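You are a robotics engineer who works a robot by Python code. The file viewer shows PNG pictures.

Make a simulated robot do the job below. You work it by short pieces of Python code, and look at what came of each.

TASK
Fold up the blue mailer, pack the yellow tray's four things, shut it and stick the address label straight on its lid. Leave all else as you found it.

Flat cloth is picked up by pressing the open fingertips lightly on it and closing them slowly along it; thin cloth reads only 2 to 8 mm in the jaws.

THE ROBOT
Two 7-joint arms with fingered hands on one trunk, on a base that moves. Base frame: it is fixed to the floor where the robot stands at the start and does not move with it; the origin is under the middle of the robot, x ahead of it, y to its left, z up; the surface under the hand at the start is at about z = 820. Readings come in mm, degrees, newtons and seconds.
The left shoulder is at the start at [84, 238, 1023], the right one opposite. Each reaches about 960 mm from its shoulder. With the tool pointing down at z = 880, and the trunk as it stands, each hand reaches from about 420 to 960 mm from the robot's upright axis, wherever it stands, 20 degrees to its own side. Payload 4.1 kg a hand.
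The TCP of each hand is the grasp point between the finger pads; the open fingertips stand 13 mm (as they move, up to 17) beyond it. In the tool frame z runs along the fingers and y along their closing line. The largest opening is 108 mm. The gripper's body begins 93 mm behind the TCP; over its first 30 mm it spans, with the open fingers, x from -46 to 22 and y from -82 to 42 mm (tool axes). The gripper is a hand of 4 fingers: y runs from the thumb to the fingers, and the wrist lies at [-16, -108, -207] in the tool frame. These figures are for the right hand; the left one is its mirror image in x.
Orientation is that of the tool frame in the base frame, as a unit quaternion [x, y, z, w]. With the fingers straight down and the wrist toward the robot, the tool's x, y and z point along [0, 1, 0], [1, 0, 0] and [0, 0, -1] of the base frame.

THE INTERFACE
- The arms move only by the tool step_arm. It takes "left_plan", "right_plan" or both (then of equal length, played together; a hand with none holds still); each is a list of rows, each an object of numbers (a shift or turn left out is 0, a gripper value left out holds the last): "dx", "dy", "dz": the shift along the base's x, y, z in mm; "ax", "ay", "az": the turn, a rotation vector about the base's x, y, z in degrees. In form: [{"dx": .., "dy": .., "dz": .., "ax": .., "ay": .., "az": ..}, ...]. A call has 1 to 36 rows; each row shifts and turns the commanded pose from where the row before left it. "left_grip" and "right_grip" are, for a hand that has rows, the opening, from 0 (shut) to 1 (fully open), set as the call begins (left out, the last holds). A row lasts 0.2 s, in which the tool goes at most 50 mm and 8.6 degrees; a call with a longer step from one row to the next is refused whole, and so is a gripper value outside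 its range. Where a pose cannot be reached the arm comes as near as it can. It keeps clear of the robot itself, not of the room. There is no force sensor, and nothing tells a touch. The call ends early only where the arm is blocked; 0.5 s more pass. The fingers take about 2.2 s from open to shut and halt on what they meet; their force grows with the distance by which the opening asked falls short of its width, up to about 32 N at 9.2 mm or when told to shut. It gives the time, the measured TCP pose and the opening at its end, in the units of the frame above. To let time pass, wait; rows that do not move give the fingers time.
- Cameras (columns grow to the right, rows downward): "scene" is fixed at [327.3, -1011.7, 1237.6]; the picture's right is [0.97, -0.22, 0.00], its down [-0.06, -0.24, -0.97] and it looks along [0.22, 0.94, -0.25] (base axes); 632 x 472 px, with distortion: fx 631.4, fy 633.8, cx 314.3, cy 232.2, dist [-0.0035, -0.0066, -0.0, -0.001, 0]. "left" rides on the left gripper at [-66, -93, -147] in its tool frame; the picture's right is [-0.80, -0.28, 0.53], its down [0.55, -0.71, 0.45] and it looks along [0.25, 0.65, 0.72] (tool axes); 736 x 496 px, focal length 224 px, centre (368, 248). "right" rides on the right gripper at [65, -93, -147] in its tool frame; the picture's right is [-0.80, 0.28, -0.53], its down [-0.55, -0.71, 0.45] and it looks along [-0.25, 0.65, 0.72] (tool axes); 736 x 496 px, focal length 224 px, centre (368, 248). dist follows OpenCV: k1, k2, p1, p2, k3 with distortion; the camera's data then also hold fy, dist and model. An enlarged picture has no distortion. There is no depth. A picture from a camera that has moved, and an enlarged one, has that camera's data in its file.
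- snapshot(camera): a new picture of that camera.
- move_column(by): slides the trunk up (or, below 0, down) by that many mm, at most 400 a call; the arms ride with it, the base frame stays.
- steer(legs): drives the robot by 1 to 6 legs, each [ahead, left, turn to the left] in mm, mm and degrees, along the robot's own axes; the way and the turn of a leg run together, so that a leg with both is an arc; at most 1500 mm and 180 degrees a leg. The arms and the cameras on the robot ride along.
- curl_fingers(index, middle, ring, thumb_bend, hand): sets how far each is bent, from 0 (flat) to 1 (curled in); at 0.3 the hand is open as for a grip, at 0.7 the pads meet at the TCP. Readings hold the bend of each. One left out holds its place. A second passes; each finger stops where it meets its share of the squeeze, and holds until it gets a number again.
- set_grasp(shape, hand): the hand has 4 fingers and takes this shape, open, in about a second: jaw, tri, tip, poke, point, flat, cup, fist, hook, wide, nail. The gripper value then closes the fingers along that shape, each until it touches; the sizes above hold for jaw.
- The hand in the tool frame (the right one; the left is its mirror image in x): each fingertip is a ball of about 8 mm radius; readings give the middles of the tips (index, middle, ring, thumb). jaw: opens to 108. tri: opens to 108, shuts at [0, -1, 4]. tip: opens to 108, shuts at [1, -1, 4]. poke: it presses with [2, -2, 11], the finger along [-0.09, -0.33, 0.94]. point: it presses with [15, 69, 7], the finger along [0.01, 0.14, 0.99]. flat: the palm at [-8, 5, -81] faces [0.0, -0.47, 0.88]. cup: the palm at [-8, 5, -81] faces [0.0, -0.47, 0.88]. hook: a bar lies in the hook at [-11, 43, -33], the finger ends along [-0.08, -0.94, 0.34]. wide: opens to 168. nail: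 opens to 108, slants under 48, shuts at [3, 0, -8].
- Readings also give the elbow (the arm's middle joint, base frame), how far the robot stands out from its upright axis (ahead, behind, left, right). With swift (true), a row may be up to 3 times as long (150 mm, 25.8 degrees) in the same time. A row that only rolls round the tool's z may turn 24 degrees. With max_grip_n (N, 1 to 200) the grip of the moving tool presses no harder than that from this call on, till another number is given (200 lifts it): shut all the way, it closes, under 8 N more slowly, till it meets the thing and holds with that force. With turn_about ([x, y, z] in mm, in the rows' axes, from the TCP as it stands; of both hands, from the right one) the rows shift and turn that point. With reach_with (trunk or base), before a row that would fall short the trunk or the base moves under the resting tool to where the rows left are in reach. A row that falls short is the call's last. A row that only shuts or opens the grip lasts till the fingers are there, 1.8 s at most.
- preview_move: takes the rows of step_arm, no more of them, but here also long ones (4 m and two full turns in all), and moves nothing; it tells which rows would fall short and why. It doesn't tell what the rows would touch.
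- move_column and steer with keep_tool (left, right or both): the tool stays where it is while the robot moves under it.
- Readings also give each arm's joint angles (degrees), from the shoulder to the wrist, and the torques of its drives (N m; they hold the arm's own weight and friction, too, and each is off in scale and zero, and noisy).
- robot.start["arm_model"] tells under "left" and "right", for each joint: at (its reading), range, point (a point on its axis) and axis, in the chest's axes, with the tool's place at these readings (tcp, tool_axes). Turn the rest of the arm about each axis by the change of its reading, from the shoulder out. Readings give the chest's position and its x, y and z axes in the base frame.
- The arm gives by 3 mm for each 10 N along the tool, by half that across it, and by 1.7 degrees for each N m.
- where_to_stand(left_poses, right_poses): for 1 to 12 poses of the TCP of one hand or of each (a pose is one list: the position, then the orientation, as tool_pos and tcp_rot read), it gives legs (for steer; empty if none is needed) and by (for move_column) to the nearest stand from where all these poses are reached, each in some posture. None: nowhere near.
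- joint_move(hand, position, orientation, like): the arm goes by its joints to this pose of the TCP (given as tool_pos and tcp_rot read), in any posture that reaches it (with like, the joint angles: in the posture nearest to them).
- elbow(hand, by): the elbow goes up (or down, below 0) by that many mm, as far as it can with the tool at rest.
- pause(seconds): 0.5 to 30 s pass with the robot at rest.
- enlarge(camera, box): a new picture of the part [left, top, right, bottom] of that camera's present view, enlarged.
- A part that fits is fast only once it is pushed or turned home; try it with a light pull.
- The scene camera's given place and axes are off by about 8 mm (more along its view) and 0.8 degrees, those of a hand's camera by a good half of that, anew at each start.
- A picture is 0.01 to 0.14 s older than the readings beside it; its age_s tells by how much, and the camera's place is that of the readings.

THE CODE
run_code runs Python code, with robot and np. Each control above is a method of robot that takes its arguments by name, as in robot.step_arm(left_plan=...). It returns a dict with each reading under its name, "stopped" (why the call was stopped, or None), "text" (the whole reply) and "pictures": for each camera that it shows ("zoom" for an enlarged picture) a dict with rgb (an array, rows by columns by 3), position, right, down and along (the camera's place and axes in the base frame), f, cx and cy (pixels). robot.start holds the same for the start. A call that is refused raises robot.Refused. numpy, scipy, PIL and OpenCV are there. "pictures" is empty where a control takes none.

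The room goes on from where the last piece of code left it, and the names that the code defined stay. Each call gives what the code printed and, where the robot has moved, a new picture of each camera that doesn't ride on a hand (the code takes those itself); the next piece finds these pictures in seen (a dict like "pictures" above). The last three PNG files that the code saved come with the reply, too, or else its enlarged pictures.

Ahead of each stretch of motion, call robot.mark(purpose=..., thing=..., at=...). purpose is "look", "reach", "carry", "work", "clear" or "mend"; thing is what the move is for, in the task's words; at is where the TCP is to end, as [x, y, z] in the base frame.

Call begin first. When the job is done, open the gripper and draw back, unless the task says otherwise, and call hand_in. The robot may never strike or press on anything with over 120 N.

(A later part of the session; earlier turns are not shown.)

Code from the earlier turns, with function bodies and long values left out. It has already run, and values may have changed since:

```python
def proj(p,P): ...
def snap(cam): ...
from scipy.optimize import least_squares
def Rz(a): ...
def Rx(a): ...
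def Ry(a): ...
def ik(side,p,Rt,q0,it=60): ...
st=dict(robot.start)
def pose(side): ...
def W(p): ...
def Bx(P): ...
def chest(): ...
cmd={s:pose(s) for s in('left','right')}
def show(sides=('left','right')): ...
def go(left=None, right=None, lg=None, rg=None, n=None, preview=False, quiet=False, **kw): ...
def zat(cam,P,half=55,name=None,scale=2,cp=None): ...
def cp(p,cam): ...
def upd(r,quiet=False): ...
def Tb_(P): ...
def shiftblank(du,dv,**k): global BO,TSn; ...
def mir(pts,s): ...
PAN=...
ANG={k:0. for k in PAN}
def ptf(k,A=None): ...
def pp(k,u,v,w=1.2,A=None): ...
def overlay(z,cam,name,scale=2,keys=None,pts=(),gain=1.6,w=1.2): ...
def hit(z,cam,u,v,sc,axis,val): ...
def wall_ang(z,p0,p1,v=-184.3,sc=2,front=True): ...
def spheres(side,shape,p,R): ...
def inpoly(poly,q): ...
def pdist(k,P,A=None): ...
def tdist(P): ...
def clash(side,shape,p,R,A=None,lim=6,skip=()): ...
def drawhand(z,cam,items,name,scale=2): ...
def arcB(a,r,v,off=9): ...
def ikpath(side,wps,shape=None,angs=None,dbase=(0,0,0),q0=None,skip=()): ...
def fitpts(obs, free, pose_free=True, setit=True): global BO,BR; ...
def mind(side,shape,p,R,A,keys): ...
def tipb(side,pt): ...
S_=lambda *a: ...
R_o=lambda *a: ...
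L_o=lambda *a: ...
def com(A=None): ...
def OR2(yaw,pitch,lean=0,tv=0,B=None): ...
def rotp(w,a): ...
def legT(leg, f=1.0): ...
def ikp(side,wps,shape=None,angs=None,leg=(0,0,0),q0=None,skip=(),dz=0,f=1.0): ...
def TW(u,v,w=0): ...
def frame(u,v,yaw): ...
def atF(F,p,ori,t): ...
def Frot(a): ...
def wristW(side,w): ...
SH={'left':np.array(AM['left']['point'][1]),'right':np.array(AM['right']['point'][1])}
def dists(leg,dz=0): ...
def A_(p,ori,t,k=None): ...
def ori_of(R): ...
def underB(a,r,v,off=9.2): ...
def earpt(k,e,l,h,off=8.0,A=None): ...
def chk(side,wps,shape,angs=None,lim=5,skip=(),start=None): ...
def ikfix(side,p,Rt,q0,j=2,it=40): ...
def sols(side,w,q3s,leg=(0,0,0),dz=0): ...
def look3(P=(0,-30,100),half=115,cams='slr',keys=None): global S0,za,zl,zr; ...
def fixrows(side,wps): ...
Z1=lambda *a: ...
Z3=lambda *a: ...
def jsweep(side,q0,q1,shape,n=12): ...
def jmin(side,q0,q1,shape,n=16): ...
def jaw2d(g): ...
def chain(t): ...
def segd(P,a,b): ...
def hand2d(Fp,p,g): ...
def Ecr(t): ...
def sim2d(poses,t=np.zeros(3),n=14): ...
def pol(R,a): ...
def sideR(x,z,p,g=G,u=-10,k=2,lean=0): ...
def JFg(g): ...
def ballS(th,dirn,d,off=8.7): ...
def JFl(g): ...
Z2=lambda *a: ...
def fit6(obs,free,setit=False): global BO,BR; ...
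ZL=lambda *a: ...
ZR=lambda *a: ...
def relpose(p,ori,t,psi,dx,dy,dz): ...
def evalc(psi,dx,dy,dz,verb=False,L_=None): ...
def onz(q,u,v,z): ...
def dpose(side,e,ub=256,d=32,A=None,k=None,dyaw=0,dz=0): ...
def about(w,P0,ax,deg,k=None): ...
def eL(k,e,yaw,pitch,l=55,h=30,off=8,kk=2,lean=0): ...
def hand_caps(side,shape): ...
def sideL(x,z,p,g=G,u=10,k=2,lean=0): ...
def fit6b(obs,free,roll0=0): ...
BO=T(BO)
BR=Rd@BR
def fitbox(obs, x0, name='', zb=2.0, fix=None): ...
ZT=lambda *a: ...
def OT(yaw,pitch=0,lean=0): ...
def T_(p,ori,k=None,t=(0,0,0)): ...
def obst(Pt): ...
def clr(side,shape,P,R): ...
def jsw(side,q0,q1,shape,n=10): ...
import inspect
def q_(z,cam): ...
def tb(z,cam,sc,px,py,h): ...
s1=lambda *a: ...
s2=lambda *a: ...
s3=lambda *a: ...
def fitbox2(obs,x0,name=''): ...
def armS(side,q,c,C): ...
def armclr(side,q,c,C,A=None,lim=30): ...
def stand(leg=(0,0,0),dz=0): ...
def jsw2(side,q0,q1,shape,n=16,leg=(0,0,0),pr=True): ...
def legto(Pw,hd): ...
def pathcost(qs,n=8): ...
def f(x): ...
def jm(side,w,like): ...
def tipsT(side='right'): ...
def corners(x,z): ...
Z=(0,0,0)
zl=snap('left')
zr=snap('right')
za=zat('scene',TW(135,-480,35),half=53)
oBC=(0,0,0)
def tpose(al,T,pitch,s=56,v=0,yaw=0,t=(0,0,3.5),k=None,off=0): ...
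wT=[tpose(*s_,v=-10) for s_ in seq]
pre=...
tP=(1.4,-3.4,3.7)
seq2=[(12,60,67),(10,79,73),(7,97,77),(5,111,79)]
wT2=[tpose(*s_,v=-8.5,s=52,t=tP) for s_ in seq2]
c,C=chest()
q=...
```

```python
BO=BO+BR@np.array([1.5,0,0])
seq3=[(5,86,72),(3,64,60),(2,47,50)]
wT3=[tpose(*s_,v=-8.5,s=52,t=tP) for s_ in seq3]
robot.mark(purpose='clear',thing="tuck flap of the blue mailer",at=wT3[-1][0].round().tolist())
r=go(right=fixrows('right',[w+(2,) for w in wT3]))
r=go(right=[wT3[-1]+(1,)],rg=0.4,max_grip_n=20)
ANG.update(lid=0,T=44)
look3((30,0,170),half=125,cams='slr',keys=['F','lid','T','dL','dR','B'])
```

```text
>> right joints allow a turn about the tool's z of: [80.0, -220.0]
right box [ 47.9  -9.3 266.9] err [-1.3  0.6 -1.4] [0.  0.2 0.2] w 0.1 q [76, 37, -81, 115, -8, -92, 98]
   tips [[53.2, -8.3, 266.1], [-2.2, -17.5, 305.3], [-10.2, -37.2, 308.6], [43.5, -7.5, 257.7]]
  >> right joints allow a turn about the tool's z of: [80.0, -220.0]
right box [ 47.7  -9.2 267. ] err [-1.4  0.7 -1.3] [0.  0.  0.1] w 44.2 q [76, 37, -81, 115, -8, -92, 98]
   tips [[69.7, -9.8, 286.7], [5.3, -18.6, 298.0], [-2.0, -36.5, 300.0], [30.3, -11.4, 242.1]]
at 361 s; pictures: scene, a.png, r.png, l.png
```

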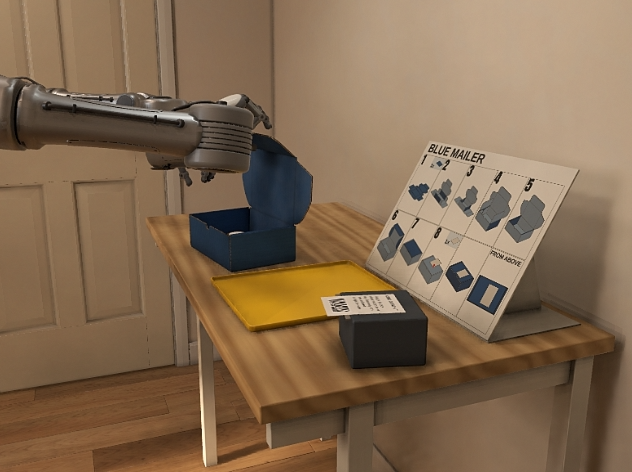

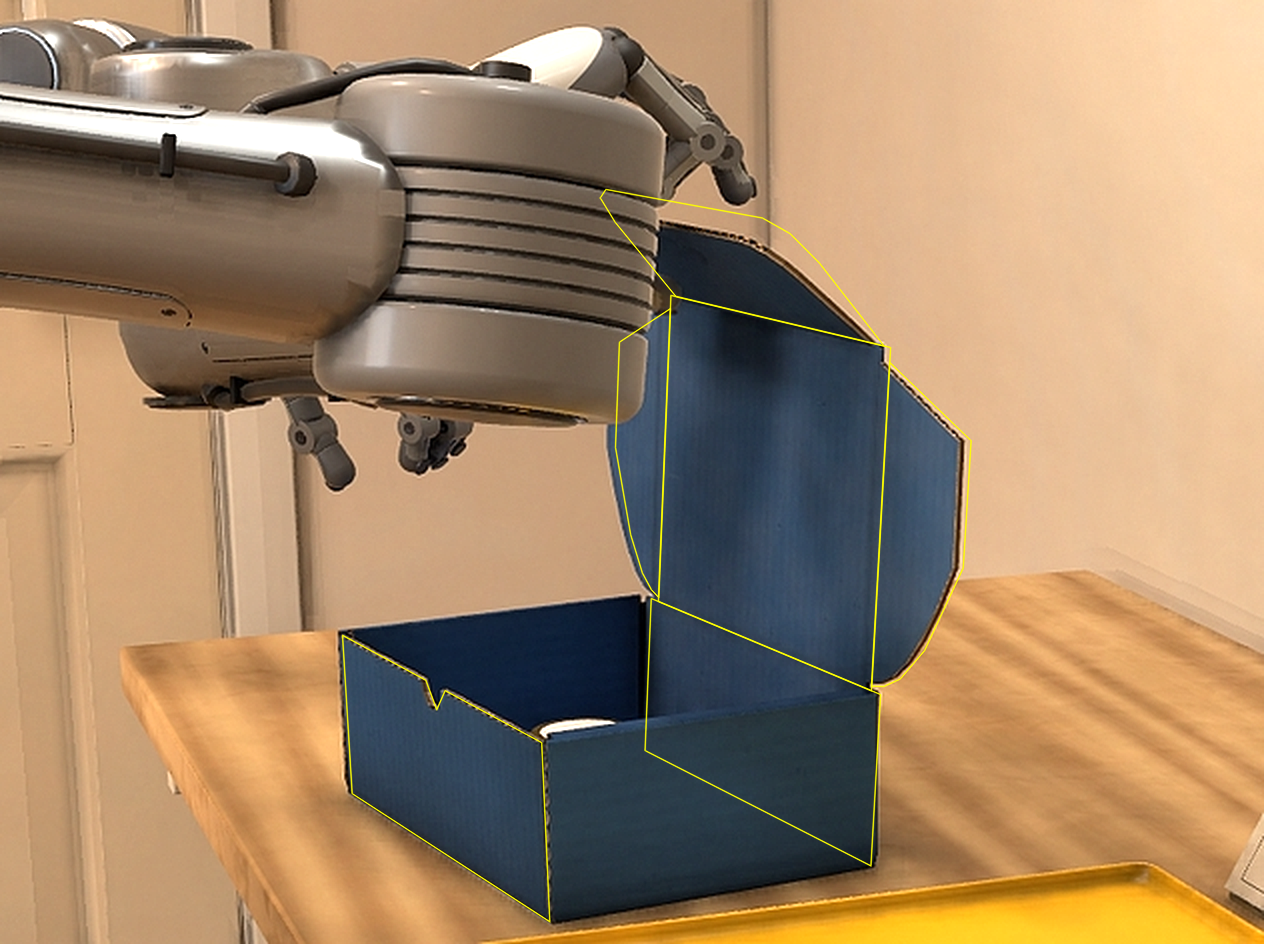

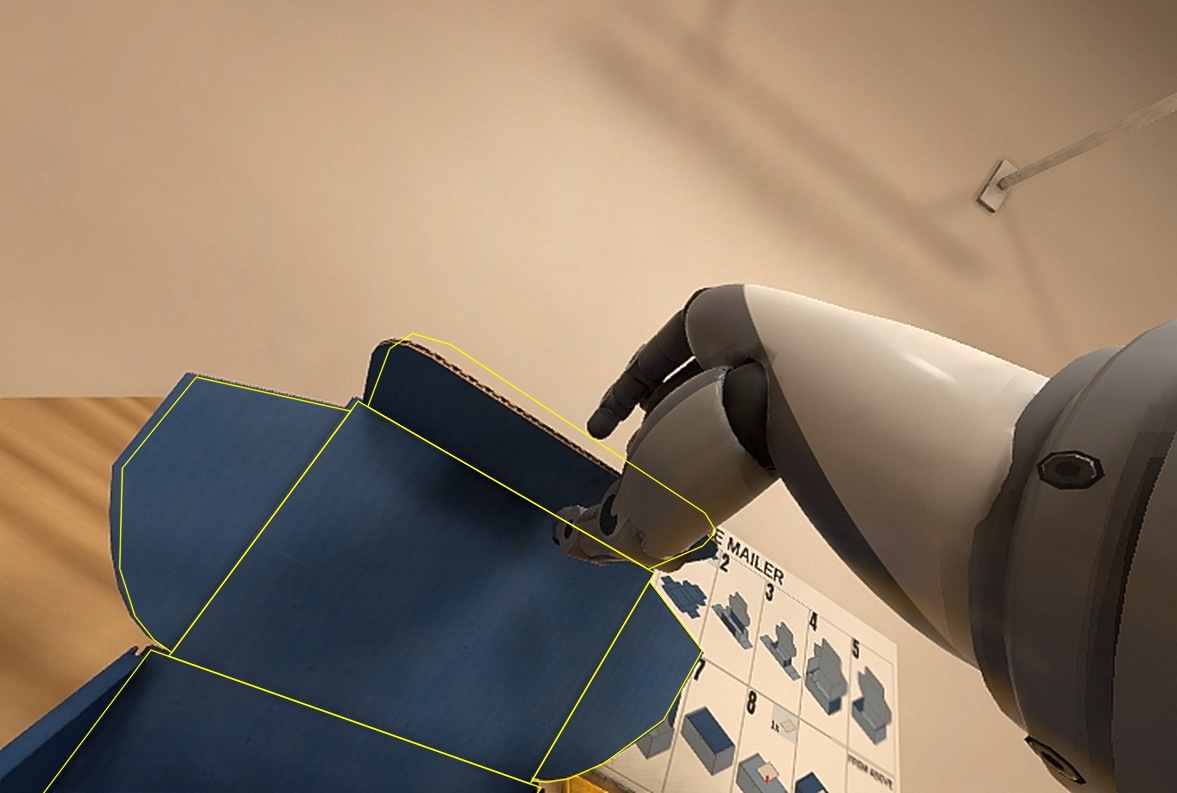

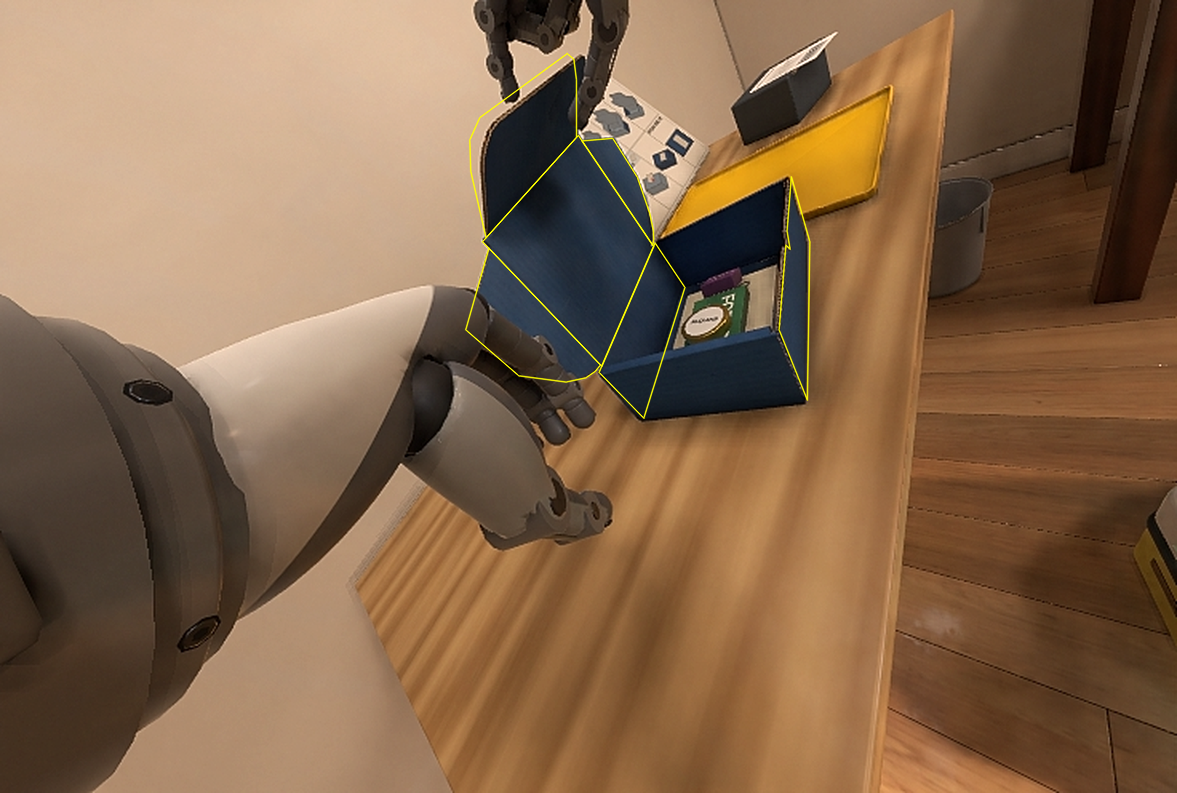

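```python
ANG.update(lid=1.0,T=55)
print(PAN['dL'][:3],PAN['dR'][:3],PAN['dL'][3])
IDX={'right':(np.array([8,38,-90.]),np.array([13.1,103.4,-25.8])),'left':(np.array([-8,38,-90.]),np.array([-13.1,103.4,-25.8]))}
def flap_pose(side,al,e,h=97,c=22,gap=0,yaw=30,pitch=28,k=None,r=9.0):
    sg=1 if side=='left' else -1;key='dL' if side=='left' else 'dR';A=dict(ANG);A.update({'lid':al,key:e})
    R=OR2(-sg*yaw,pitch,0);a,b=IDX[side];f=(b-a)/np.linalg.norm(b-a);fb=BR.T@R@f
    E=pp(key,153+h,sg*171.9,0,A);ed=pp(key,154+h,sg*171.9,0,A)-E
    n=np.cross(fb,ed);n/=np.linalg.norm(n)
    if n[1]*sg<0:n=-n
    tip=E+n*(r+gap)+fb*c
    no=pp(key,153+h,sg*171.9,-1,A)-E;dist=(tip-E)@no
    if dist<r+gap:
        # tip rests on the outer face instead
        din=pp(key,153+h,sg*170.9,0,A)-E
        tip=E+din*c*np.hypot(fb[0],fb[1])-ed*c*abs(fb[2])+no*(r-0.5+gap)
    w=(W(tip)-R@b,R);return w if k is None else w+(k,)
seqF=[(1,-3),(10,0),(20,4),(28,8),(24,18),(18,32),(12,48),(9,62),(8,80),(8,98),(20,98),(32,98),(44,97),(57,96)]
c,C=chest()
for side in('right','left'):
    key='dL' if side=='left' else 'dR';ws=[flap_pose(side,*s_) for s_ in seqF];q=st[side+'_joint angles']
    for s_,w in zip(seqF,ws):
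        A=dict(ANG);A.update({'lid':s_[0],key:s_[1]});q,e,mg=ik(side,C.T@(w[0]-c),C.T@w[1],q)
        print(s_,'tip',Bx(w[0]+w[1]@IDX[side][1]).round(),q.round(),round(mg),'wr',round(np.linalg.norm(wristW(side,w)-(c+C@SH[side]))),clash(side,'flat',*w,A,lim=10),'|',armclr(side,q,c,C,A,lim=50))
```

```text
('lid', (0, 104.9), (1, 0)) ('lid', (0, -104.9), (-1, 0)) [(155, 104.9), (157, 115), (163, 128), (179, 146), (219, 171.9), (271.8, 171.9), (295.7, 104.9)]
(1, -3) tip [ 114. -168.  168.] [ 46.  66. -64. 110.  14. -25.  66.] 34 wr 484 index/dR:-1 | 
(10, 0) tip [  95. -168.  169.] [ 39.  64. -54. 114.  20. -30.  55.] 30 wr 466 index/dR:-1 | 
(20, 4) tip [  74. -167.  165.] [ 33.  63. -49. 118.  20. -33.  52.] 26 wr 448 index/dR:-0 | 
(28, 8) tip [  58. -167.  159.] [ 30.  63. -46. 120.  19. -34.  51.] 24 wr 434 index/dR:-0 | 
(24, 18) tip [  53. -164.  158.] [ 29.  62. -45. 121.  18. -35.  50.] 23 wr 430 index/dR:-0 | 
(18, 32) tip [  47. -158.  159.] [ 28.  61. -45. 122.  18. -37.  51.] 22 wr 423 index/dR:-0 | 
(12, 48) tip [  42. -146.  161.] [ 29.  60. -45. 124.  17. -39.  51.] 20 wr 415 index/dR:0 | 
(9, 62) tip [  38. -135.  165.] [ 29.  59. -46. 125.  16. -41.  52.] 19 wr 408 index/dR:-1 | 
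(8, 80) tip [  32. -122.  165.] [ 29.  58. -47. 126.  14. -43.  53.] 18 wr 401 index/dR:-1 | 
(8, 98) tip [  28. -108.  165.] [ 30.  56. -47. 127.  13. -45.  53.] 17 wr 397 index/dR:-0 | 
(20, 98) tip [  11. -108.  152.] [ 27.  56. -48. 128.   9. -45.  54.] 16 wr 386 index/dR:-1 | 
(32, 98) tip [  -2. -108.  136.] [ 24.  56. -48. 129.   6. -44.  55.] 15 wr 381 index/dR:-1 | 
(44, 97) tip [ -13. -109.  117.] [ 21.  55. -49. 128.   3. -43.  55.] 16 wr 381 index/dR:-0 | 
(57, 96) tip [ -19. -110.   95.] [ 19.  54. -49. 126.  -0. -41.  55.] 18 wr 387 thumb/eFR:9 index/SR:7 thumb/SR:8 index/sR:7 thumb/sR:9 index/IR:8 index/dR:-0 | 
(1, -3) tip [114. 168. 168.] [ 34.  58. -43. 112.  31. -33.  38.] 32 wr 487 index/dL:-1 | 
(10, 0) tip [ 95. 168. 169.] [ 32.  60. -42. 115.  29. -34.  40.] 29 wr 470 index/dL:-1 | 
(20, 4) tip [ 74. 167. 165.] [ 29.  61. -42. 118.  26. -35.  43.] 26 wr 451 index/dL:-0 | 
(28, 8) tip [ 58. 167. 159.] [ 27.  62. -42. 120.  23. -34.  45.] 24 wr 437 index/dL:-0 | 
(24, 18) tip [ 53. 164. 158.] [ 27.  62. -43. 121.  21. -34.  47.] 23 wr 432 index/dL:-0 | 
(18, 32) tip [ 47. 158. 159.] [ 27.  62. -44. 122.  20. -35.  48.] 22 wr 426 index/dL:-0 | 
(12, 48) tip [ 42. 146. 161.] [ 28.  62. -44. 123.  18. -37.  50.] 21 wr 418 index/dL:0 | 
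(9, 62) tip [ 38. 135. 165.] [ 28.  61. -45. 125.  17. -39.  51.] 19 wr 410 index/dL:-1 | 
(8, 80) tip [ 32. 122. 165.] [ 29.  60. -46. 126.  15. -41.  52.] 18 wr 403 index/dL:-1 | 
(8, 98) tip [ 28. 108. 165.] [ 29.  58. -47. 126.  14. -43.  53.] 18 wr 398 index/dL:-0 | 
(20, 98) tip [ 11. 108. 152.] [ 26.  58. -47. 128.  10. -43.  54.] 16 wr 387 index/dL:-0 | 
(32, 98) tip [ -2. 108. 136.] [ 24.  58. -48. 128.   7. -42.  55.] 16 wr 380 index/dL:-1 | 
(44, 97) tip [-13. 109. 117.] [ 21.  57. -48. 128.   3. -41.  56.] 16 wr 379 index/dL:-0 | 
(57, 96) tip [-19. 110.  95.] [ 18.  56. -49. 126.   0. -39.  56.] 18 wr 384 thumb/eFL:8 index/SL:8 middle/SL:9 thumb/SL:6 index/sL:7 middle/sL:9 thumb/sL:6 index/IL:7 index/dL:-0 |
at 361 s; pictures: none, as the robot has not moved
```

```python
pR=flap_pose('right',1,-2,gap=32);pL=flap_pose('left',1,-4,gap=32)
print(Bx(pR[0]).round(),Bx(pL[0]).round())
wR=[A_((42,-60,273),(3,49,0),Z,2),A_((30,-145,266),(11,44,0),Z,2),A_((26,-215,205),(20,37,0),Z,2),A_((38,-250,135),(27,31,0),Z,2),pR+(2,)]
chk('right',wR,0.4,lim=15)
chk('left',[pL],0.35,lim=25)
print(clash('right','flat',*pR,lim=30),'|',clash('left','flat',*pL,lim=30))
wR=fixrows('right',wR);n=sum(w[2] for w in wR)
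robot.mark(purpose='reach',thing="dust flaps of the blue mailer's lid",at=pR[0].round().tolist())
r=go(right=wR,left=[pL+(n,)])
r=upd(robot.set_grasp(shape='flat',hand='right'));r=upd(robot.set_grasp(shape='flat',hand='left'))
show();print(st['right_fingertips'],st['left_fingertips'])
look3((40,0,170),half=125,cams='slr',keys=['F','lid','T','dL','dR','B'])
```

```text
[  67. -200.   95.] [ 69. 199.  95.]
0 [ 42 -60 273] wr 407 thumb/T:13
1 [  30 -145  266] wr 379 thumb/T:14
2 [  26 -215  205] wr 404 
3 [  38 -250  135] wr 458 
4 [  67 -200   95] wr 496 index/dR:-4
0 [ 69 199  95] wr 501 index/dL:-5 middle/dL:14
index/dR:-5 middle/dR:17 thumb/dR:-7 | index/dL:-8 middle/dL:15 thumb/dL:-10
  >> left joints allow a turn about the tool's z of: [20.0, -150.0]
  >> right joints allow a turn about the tool's z of: [140.0, -320.0]
left box [ 64.9 198.4  96. ] err [-4.  -0.3  1.2] [ 0.5  0.1 -0.3] w 39.3 q [36, 55, -43, 110, 31, -36, 37]
   tips [[83.7, 178.6, 105.0], [91.3, 194.9, 105.2], [99.3, 209.6, 108.8], [46.4, 211.7, 81.2]]
right box [  66.1 -198.8   94.4] err [-1.3  1.5 -0.4] [ 0. -0.  0.] w 44.4 q [60, 67, -83, 104, -5, -20, 92]
   tips [[90.4, -185.4, 104.5], [46.7, -220.7, 139.0], [50.4, -239.2, 143.6], [45.1, -213.3, 77.8]]
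left box [ 64.2 200.2  94.2] err [-4.8  1.5 -0.6] [0.6 0.3 0. ] w 103.6 q [36, 55, -43, 110, 31, -36, 37]
   tips [[125.4, 153.2, 156.4], [147.7, 164.6, 157.8], [148.4, 190.8, 156.9], [85.9, 172.4, 140.1]]
right box [  67.  -199.1   94.6] err [-0.4  1.2 -0.2] [ 0.3 -0.1 -0.1] w 0.2 q [60, 67, -82, 104, -6, -20, 93]
   tips [[128.9, -147.3, 170.9], [151.9, -162.6, 167.9], [154.3, -189.1, 165.5], [88.9, -171.0, 146.4]]
[[14.3, 106.1, -29.6], [-10.5, 115.5, -21.2], [-34.7, 104.6, -24.4], [13.6, 53.6, -30.0]] [[-9.8, 96.6, -20.0], [11.2, 109.3, -14.9], [34.3, 97.8, -19.7], [-13.0, 50.2, -25.7]]
at 366 s; pictures: scene, a.png, r.png, l.png
```

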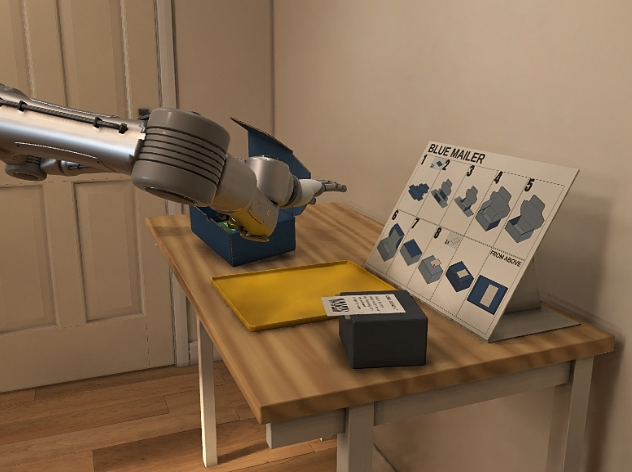

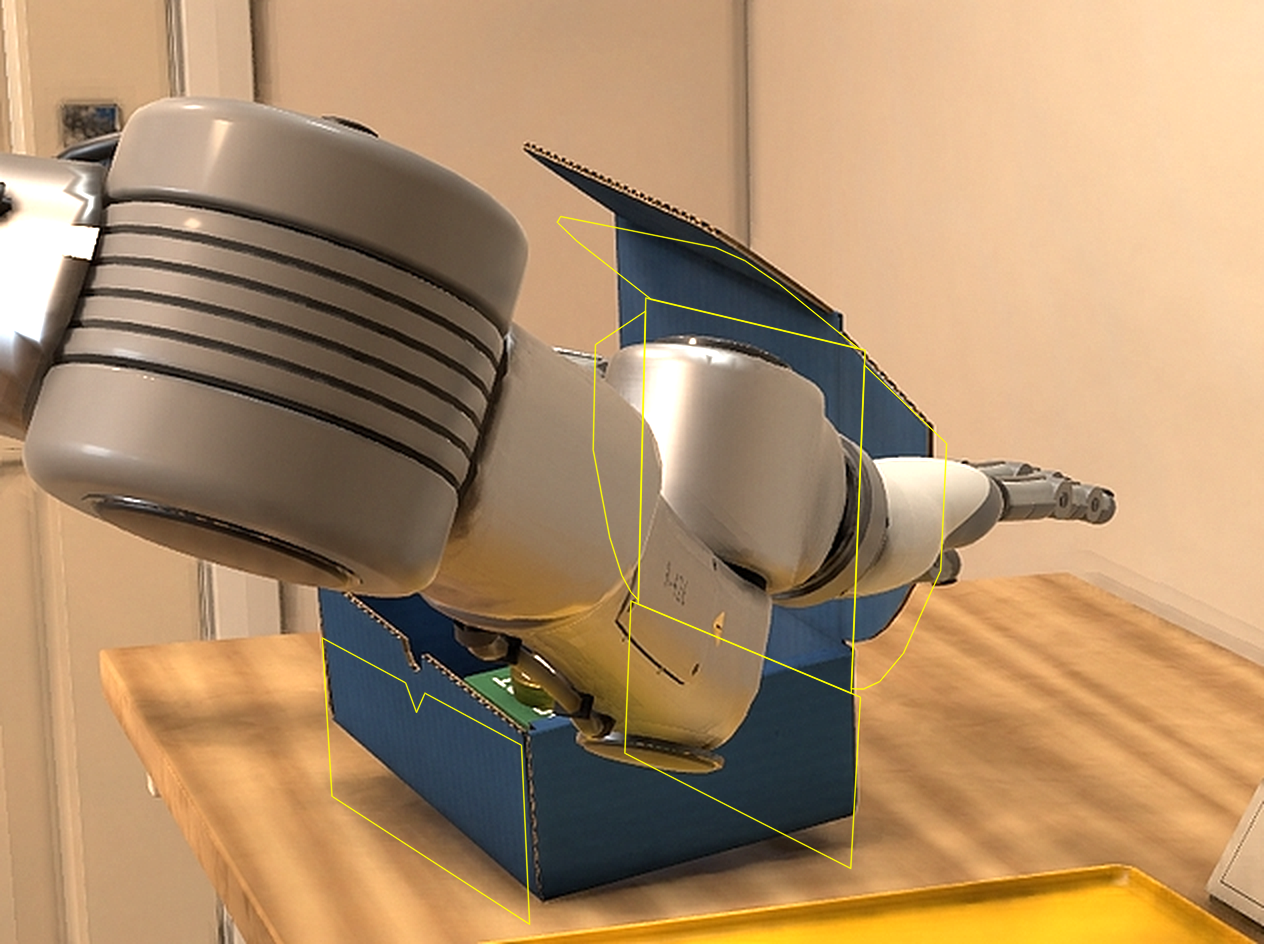

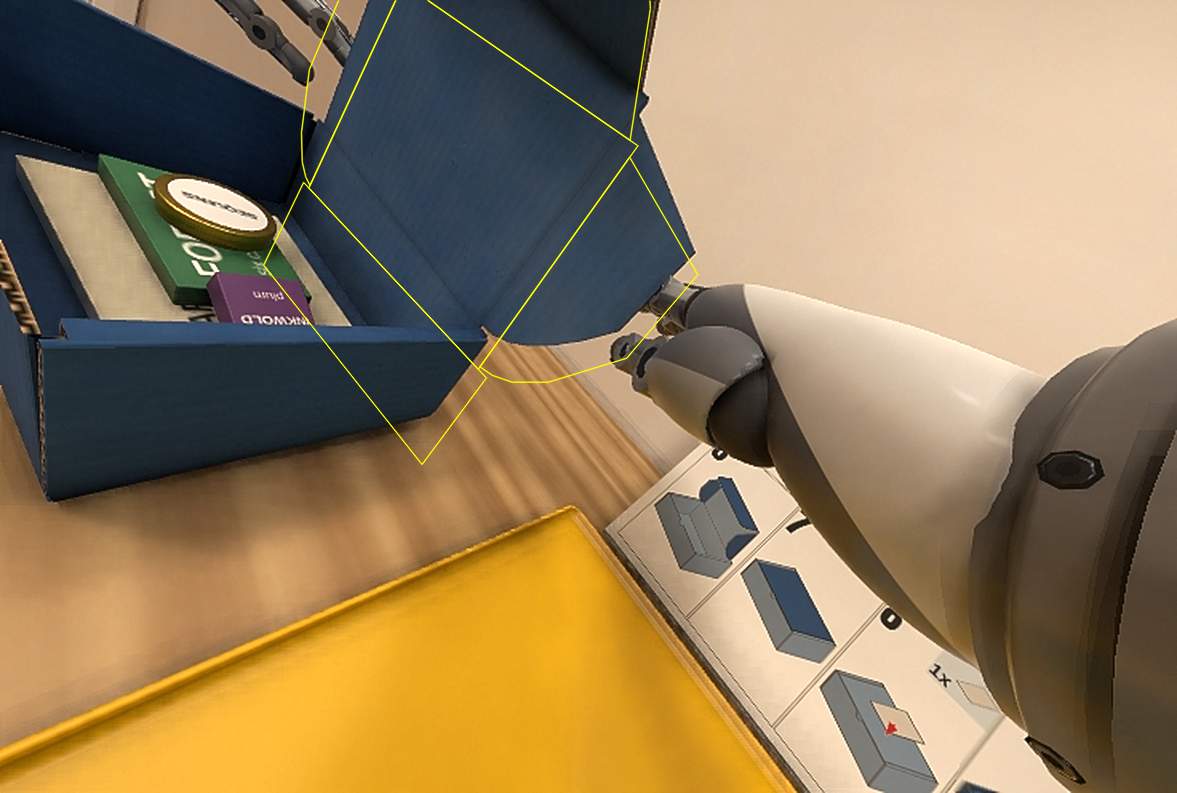

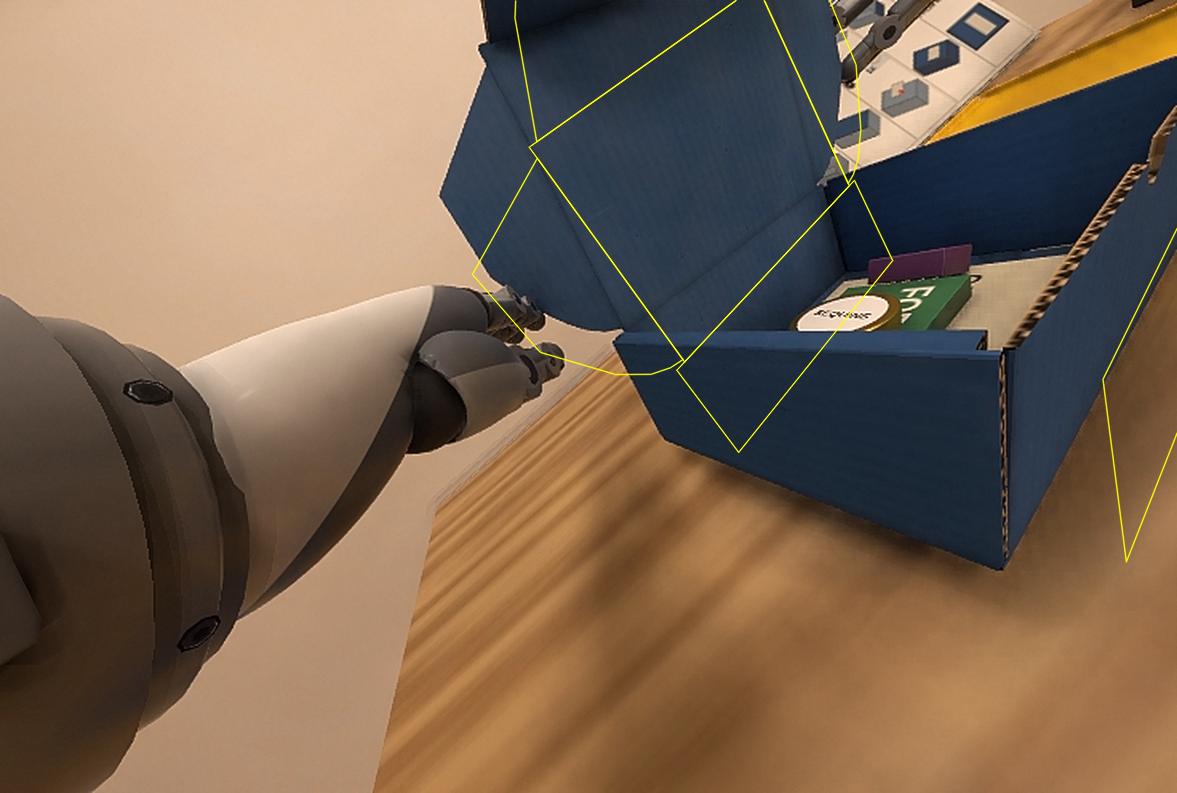

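```python
for k in('base','SL','SR','F','B'): print(k,PAN[k][3])
ob=[S_(542,899,'SR',-76,PAN['SR'][3][0][1],0),]
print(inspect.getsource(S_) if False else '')
hv=abs(PAN['base'][3][0][1]);print(hv)
ob=[(za,'scene',2.0,542,899,'base',-77,-hv,0),(za,'scene',2.0,855,815,'base',77,-hv,0),(za,'scene',2.0,335,722,'base',-77,hv,0),(za,'scene',2.0,841,315,'lid',302,-105,0),(za,'scene',2.0,933,427,'dR',271.8,-171.9,0),
(zr,'right',1.6,52,500,'base',-77,-hv,0),(zr,'right',1.6,432,414,'base',77,-hv,0),(zr,'right',1.6,694,252,'dR',271.8,-171.9,0),(zr,'right',1.6,648,100,'lid',302,-105,0),
(zl,'left',1.6,1003,570,'base',-77,hv,0),(zl,'left',1.6,665,439,'base',77,hv,0),(zl,'left',1.6,440,195,'dL',271.8,171.9,0),(zl,'left',1.6,480,45,'lid',302,105,0)]
def fitfree(obs,free):
    def f(x):
        A=dict(ANG);A.update(zip(free,x[6:]));R=Rz(x[2])@BR@Rx(x[3])@Ry(x[4]);o=BO+BR@np.array([x[0],x[1],0])+[0,0,x[5]];out=[]
        for z,cam,sc,px,py,k,u,v,w in obs:
            q=cp(z,cam);P=o+R@pp(k,u,v,w,A);d=(P-q['position'])@q['along'];out+=list((proj(q,P)-np.array([px,py])/sc)*d/q['f'])
        return np.r_[out,(x[6:]-[ANG[k] for k in free])/60]
    s=least_squares(f,np.r_[0,0,0,0,0,0,[ANG[k] for k in free]]);x=s.x;R=Rz(x[2])@Rx(x[3])@Ry(x[4])
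    print('shift',x[:3].round(1),'roll,pitch,dz',x[3:6].round(1),dict(zip(free,x[6:].round(1).tolist())),'res',np.abs(s.fun[:2*len(obs)]).reshape(-1,2).max(1).round(1))
    print('corner heights',{(a,b):round((R@np.array([a,b,0]))[2]+x[5],1) for a in(-77,77) for b in(-116,116)});return x
xx=fitfree(ob,['lid','dL','dR'])
```

```text
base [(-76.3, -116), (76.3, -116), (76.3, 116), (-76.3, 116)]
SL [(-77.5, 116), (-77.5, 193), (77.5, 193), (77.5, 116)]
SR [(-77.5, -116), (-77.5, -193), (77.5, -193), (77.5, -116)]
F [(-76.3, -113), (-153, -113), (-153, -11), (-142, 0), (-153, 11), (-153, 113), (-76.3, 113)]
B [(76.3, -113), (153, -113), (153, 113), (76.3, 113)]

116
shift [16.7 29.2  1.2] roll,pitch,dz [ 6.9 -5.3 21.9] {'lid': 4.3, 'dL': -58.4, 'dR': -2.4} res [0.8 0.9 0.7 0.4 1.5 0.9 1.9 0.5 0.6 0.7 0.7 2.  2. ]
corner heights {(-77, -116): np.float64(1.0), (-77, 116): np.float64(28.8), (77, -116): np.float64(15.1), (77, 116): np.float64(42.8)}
at 366 s; pictures: none, as the robot has not moved
```

```python
BO_,BR_=BO.copy(),BR.copy()
Rt=Rz(xx[2])@BR@Rx(xx[3])@Ry(xx[4]);ot=BO+BR@np.array([xx[0],xx[1],0])+[0,0,xx[5]]
At=dict(ANG,lid=xx[6],dL=xx[7],dR=xx[8])
S0=snap('scene');r=robot.snapshot(camera='left');print(r.get('left_fingertips'))
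for side,key in(('left','dL'),('right','dR')):
    p,R=pose(side);Rk,tk=ptf(key,At)
    for nm,t in zip(('index','middle','ring','thumb'),st[side+'_fingertips']):
        Pw=p+R@np.array(t);loc=Rk.T@(Rt.T@(Pw-ot)-tk);print(side,nm,'h,d,w',(loc[0]-153).round(1),(abs(loc[1])-104.9).round(1),loc[2].round(1))
    a=np.array(IDX[side][0]);b=np.array(st[side+'_fingertips'][0])
    for t in(0.8,0.6,0.4):
        Pw=p+R@(a+t*(b-a));loc=Rk.T@(Rt.T@(Pw-ot)-tk);print('   shaft',t,(loc[0]-153).round(1),(abs(loc[1])-104.9).round(1),loc[2].round(1))
zl=snap('left');z_=zat('left',pose('left')[0]+pose('left')[1]@np.array([0,100,-20]),half=70,cp=zl,name='l.png',scale=1.4)
zr=snap('right');z_=zat('right',pose('right')[0]+pose('right')[1]@np.array([0,100,-20]),half=70,cp=zr,name='r.png',scale=1.4)
print(st['left_joint torques'],st['right_joint torques'])
```

```text
None
left index h,d,w 30.2 51.1 7.4
left middle h,d,w 28.1 76.0 5.0
left ring h,d,w 24.0 90.4 26.6
left thumb h,d,w 15.5 25.8 44.0
   shaft 0.8 37.5 44.7 22.8
   shaft 0.6 44.8 38.2 38.3
   shaft 0.4 52.0 31.7 53.7
right index h,d,w 80.6 56.4 -39.3
right middle h,d,w 77.2 73.4 -61.0
right ring h,d,w 77.8 100.1 -61.9
right thumb h,d,w 63.1 80.3 4.1
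   shaft 0.8 87.3 64.9 -24.6
   shaft 0.6 94.1 73.4 -9.9
   shaft 0.4 100.9 81.9 4.8
[19.7, 8.71, 9.55, 6.51, -1.34, 1.63, 0.1] [26.63, 12.77, 9.54, 1.26, -0.88, 0.27, 0.04]
at 366 s; pictures: l.png, r.png
```

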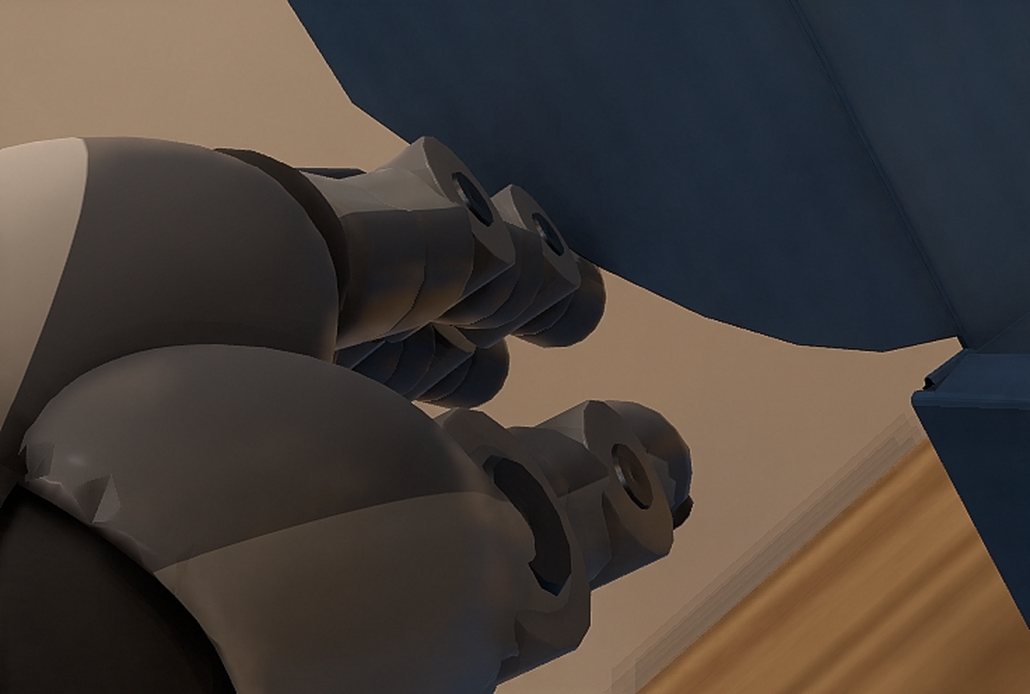

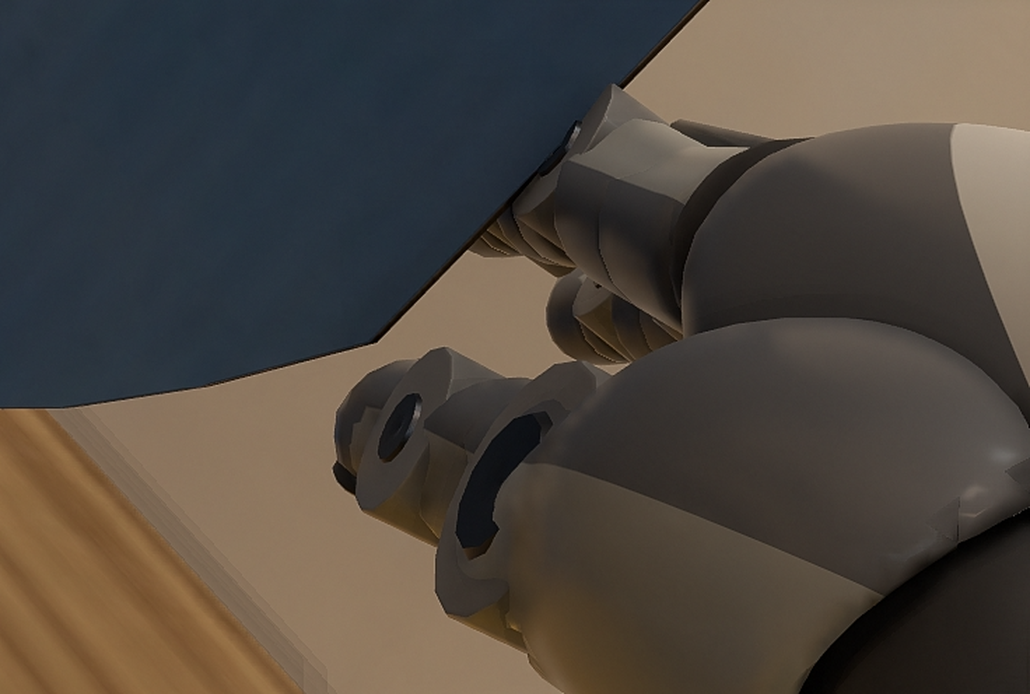

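```python
cw=ot+Rt@np.array([-77,-116,0.]);cw[2]=BO[2]
Rl=Rz(xx[2])@BR_;ol=cw-Rl@np.array([-77,-116,0.])
lev=lambda P: ol+Rl@(Rt.T@(P-ot))
print('level centre',Bx(ol).round(1))
d={}
for side,t in(('left',1.0),('right',0.6)):
    p,R=pose(side);a=IDX[side][0];b=np.array(st[side+'_fingertips'][0]);Pc=p+R@(a+t*(b-a));d[side]=lev(Pc)-Pc;print(side,(d[side]@BR).round(1))
pl,Rl_=cmd['left'];pr,Rr_=cmd['right']
wl=[(pl+d['left']*0.6,Rl_,3),(pl+d['left']+BR@np.array([-3,4,-1]),Rl_,3),(pl+d['left']+BR@np.array([-16,26,0]),Rl_,3),(pl+d['left']+BR@np.array([-26,52,10]),Rl_,3)]
wr=[(pr+d['right']*0.6,Rr_,3),(pr+d['right'],Rr_,3),(pr+d['right']+BR@np.array([0,-3,0]),Rr_,3),(pr+d['right']+BR@np.array([-8,-26,0]),Rr_,3)]
robot.mark(purpose='mend',thing='set the tilted blue mailer down again',at=wl[-1][0].round().tolist())
r=go(left=wl,right=wr)
BO=ol;BR=Rl;ANG.update(lid=1,dL=-8,dR=-2)
print(st['right_fingertips'],st['left_fingertips'])
look3((40,0,150),half=125,cams='slr',keys=['F','lid','T','dL','dR','B','base'])
```

```text
level centre [16.9 30.9  0. ]
left [ 10.5  17.1 -48.2]
right [16.1 22.2 -7.4]
  >> left joints allow a turn about the tool's z of: [20.0, -240.0]
  >> right joints allow a turn about the tool's z of: [140.0, -320.0]
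left box [ 48.1 267.4  57.8] err [-5.3 -0.4  1.2] [ 0.7  0.1 -0.2] w 103.6 q [30, 62, -43, 108, 35, -26, 33]
   tips [[109.8, 216.2, 129.7], [133.2, 230.5, 129.9], [135.6, 255.9, 129.7], [70.8, 237.7, 109.4]]
right box [  74.3 -203.    87. ] err [-1.2  1.  -0.4] [-0.1 -0.1  0. ] w 0.2 q [59, 66, -81, 102, -5, -18, 91]
   tips [[136.6, -152.0, 160.4], [159.2, -165.9, 159.9], [161.7, -192.4, 157.7], [96.3, -174.5, 138.6]]
[[12.8, 104.6, -27.6], [-10.5, 115.5, -21.2], [-34.7, 104.6, -24.4], [13.6, 53.6, -30.0]] [[-12.5, 103.4, -27.2], [11.6, 115.0, -21.1], [34.8, 105.3, -25.7], [-13.7, 54.6, -29.8]]
at 370 s; pictures: scene, a.png, r.png, l.png
```

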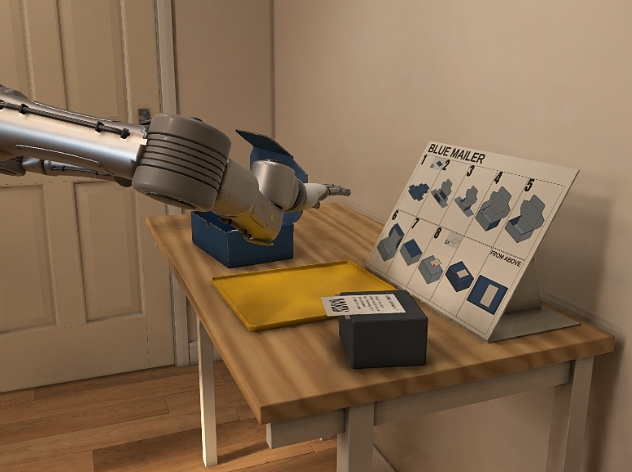

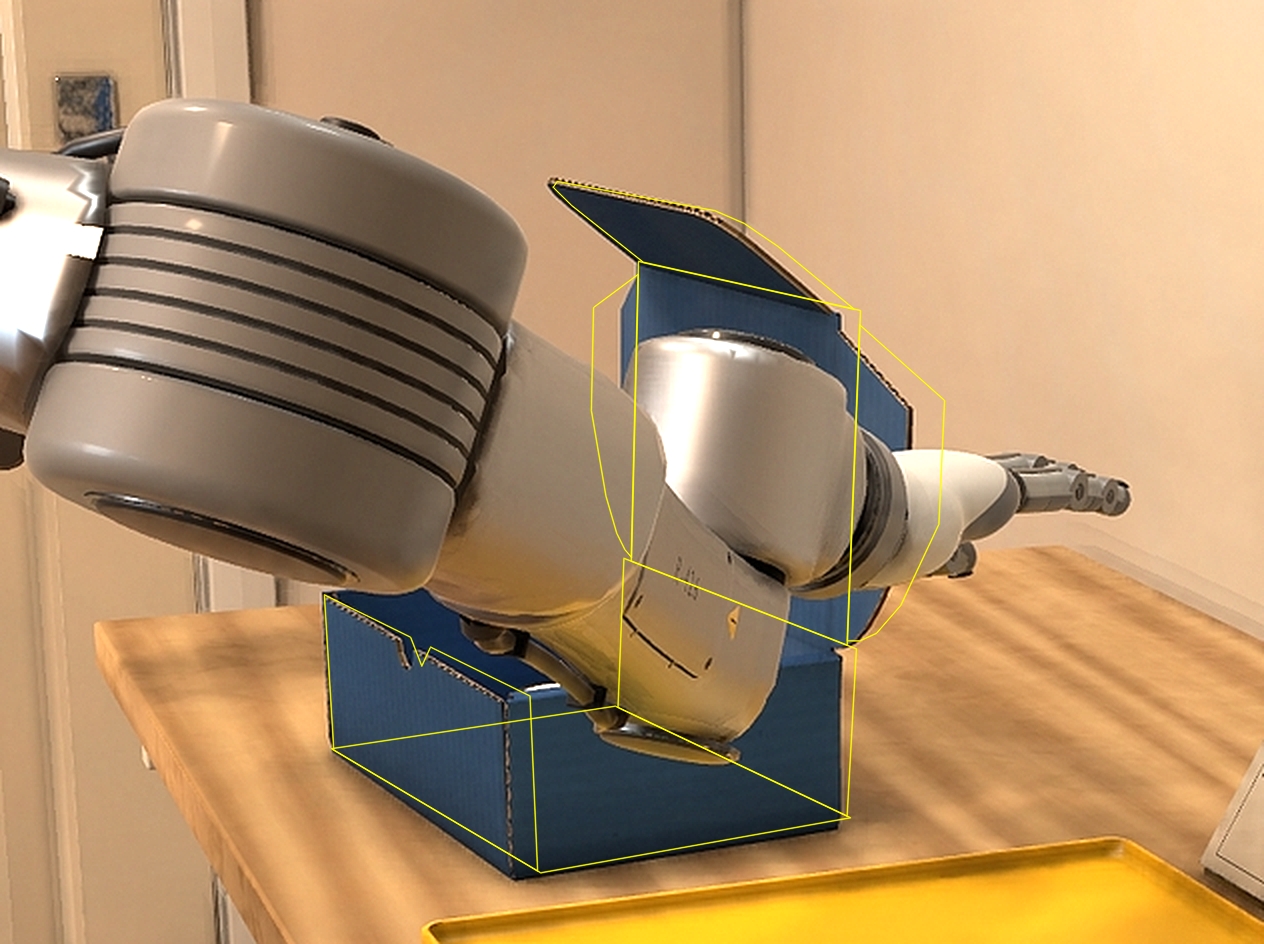

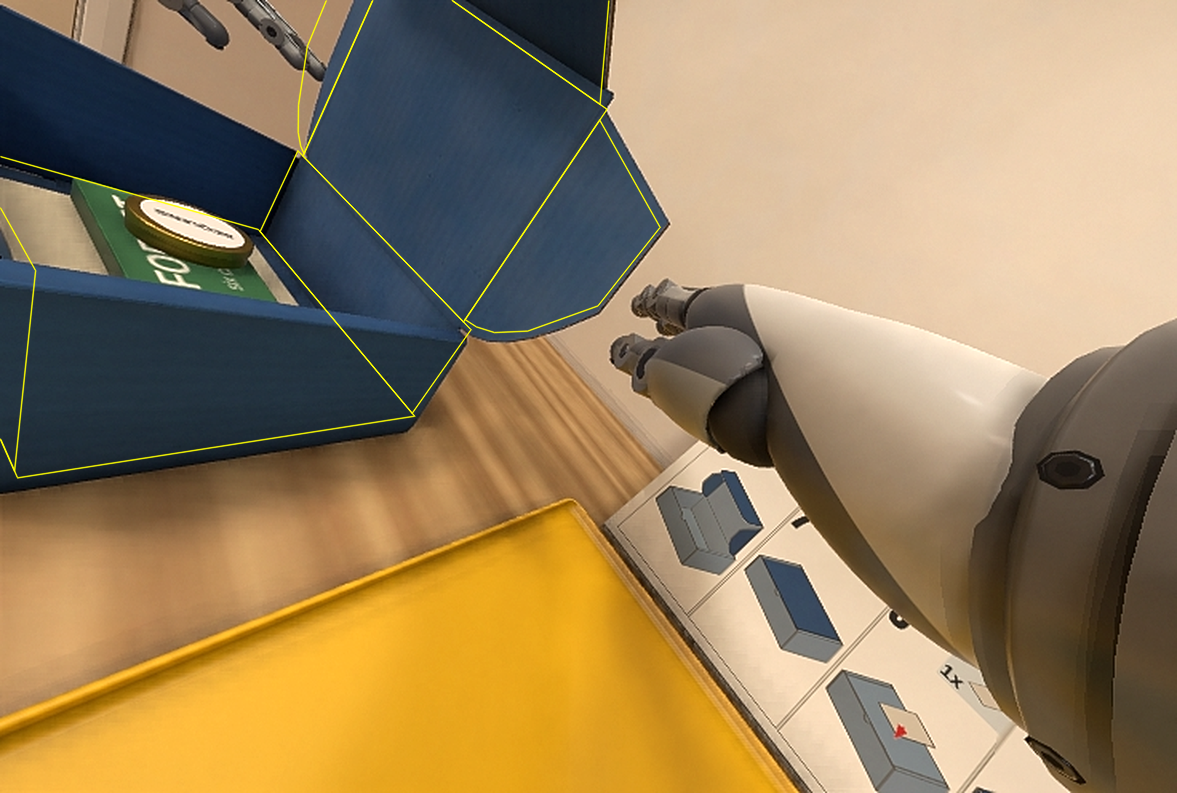

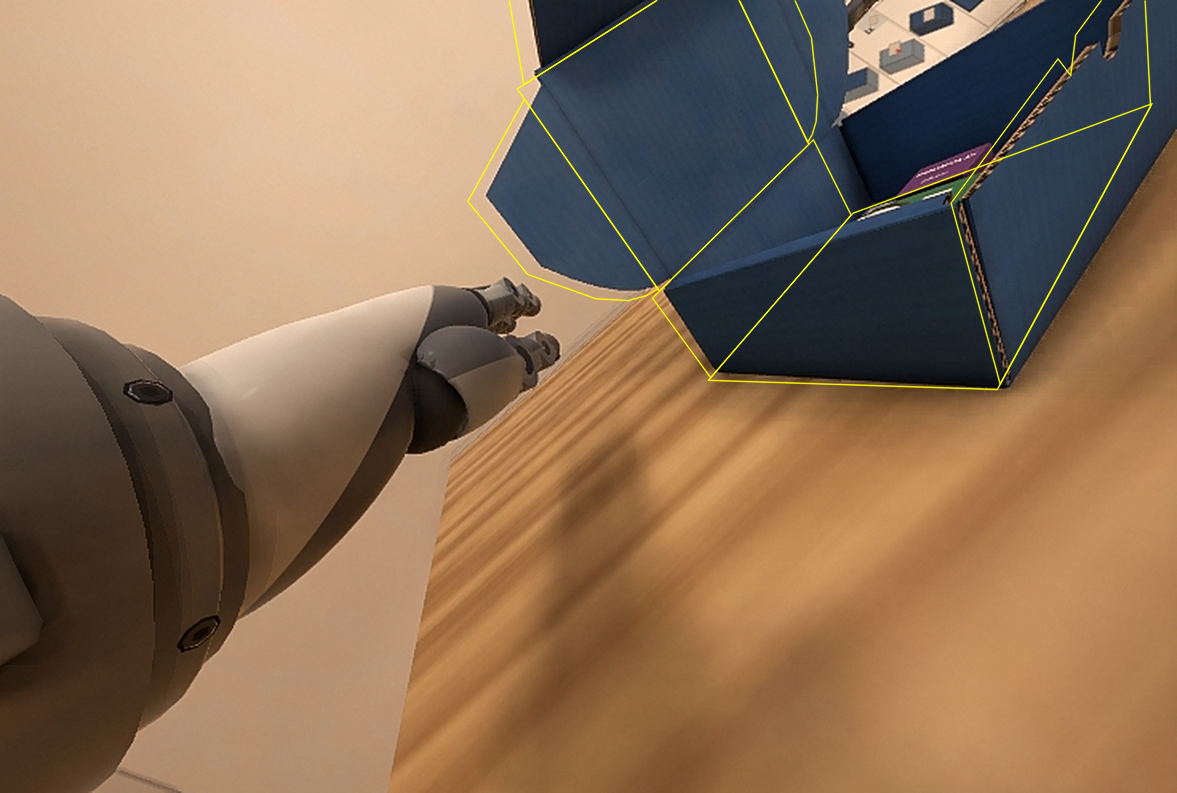

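```python
ob=[(za,'scene',2.0,514,879,'base',-77,-116,0),(za,'scene',2.0,838,828,'base',77,-116,0),(za,'scene',2.0,332,751,'base',-77,116,0),(za,'scene',2.0,841,315,'lid',302,-105,0),(za,'scene',2.0,912,409,'dR',271.8,-171.9,0),(za,'scene',2.0,621,313,'dL',271.8,171.9,1.2),(za,'scene',2.0,637,262,'lid',302,105,1.2),(za,'scene',2.0,550,180,'T',373,77,0),
(zr,'right',1.6,407,431,'base',77,-116,0),(zr,'right',1.6,669,223,'dR',271.8,-171.9,0),(zr,'right',1.6,598,313,'dR',219,-171.9,0),(zr,'right',1.6,612,96,'lid',302,-105,0),
(zl,'left',1.6,1007,386,'base',-77,116,0),(zl,'left',1.6,716,373,'base',77,116,0),(zl,'left',1.6,486,195,'dL',271.8,171.9,0),(zl,'left',1.6,540,266,'dL',219,171.9,0),(zl,'left',1.6,535,72,'lid',302,105,0)]
fit6(ob,['lid','dL','dR','T'],setit=True)
print(Tb_(BO),np.degrees(np.arctan2(BR[1,0],BR[0,0]))-9.15);show()
overlay(za,'scene','a.png',scale=2.0,keys=['F','lid','T','dL','dR','B','base']);overlay(zl,'left','l.png',scale=1.6,gain=1.3,keys=['F','lid','T','dL','dR','B','base']);overlay(zr,'right','r.png',scale=1.6,gain=1.3,keys=['F','lid','T','dL','dR','B','base'])
```

```text
shift [-6.9 -7.3 -3.1] roll,pitch,dz [-0.1  0.4  0.4] {'lid': 3.6, 'dL': -17.2, 'dR': 1.1, 'T': 52.4} res [0.3 0.9 0.5 0.4 0.8 1.8 1.2 0.4 0.2 0.3 0.3 0.5 0.4 0.9 0.7 0.6 0.7]
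[ -25.76656716 -113.9882564     0.        ] 7.8685107742587
left box [ 29.7 245.1  57.8] err [-5.3 -0.6  1.2] [ 0.7  0.1 -0.2] w 103.6 q [30, 62, -43, 108, 35, -26, 33]
   tips [[93.1, 196.0, 129.7], [116.1, 211.0, 129.9], [117.6, 236.5, 129.7], [53.5, 216.2, 109.4]]
right box [  71.7 -224.2   87. ] err [-1.2  1.  -0.4] [-0.1 -0.1  0. ] w 0.2 q [59, 66, -81, 102, -5, -18, 91]
   tips [[132.3, -171.1, 160.4], [155.3, -184.2, 159.9], [158.7, -210.7, 157.7], [92.7, -194.9, 138.6]]
at 370 s; pictures: a.png, l.png, r.png
```

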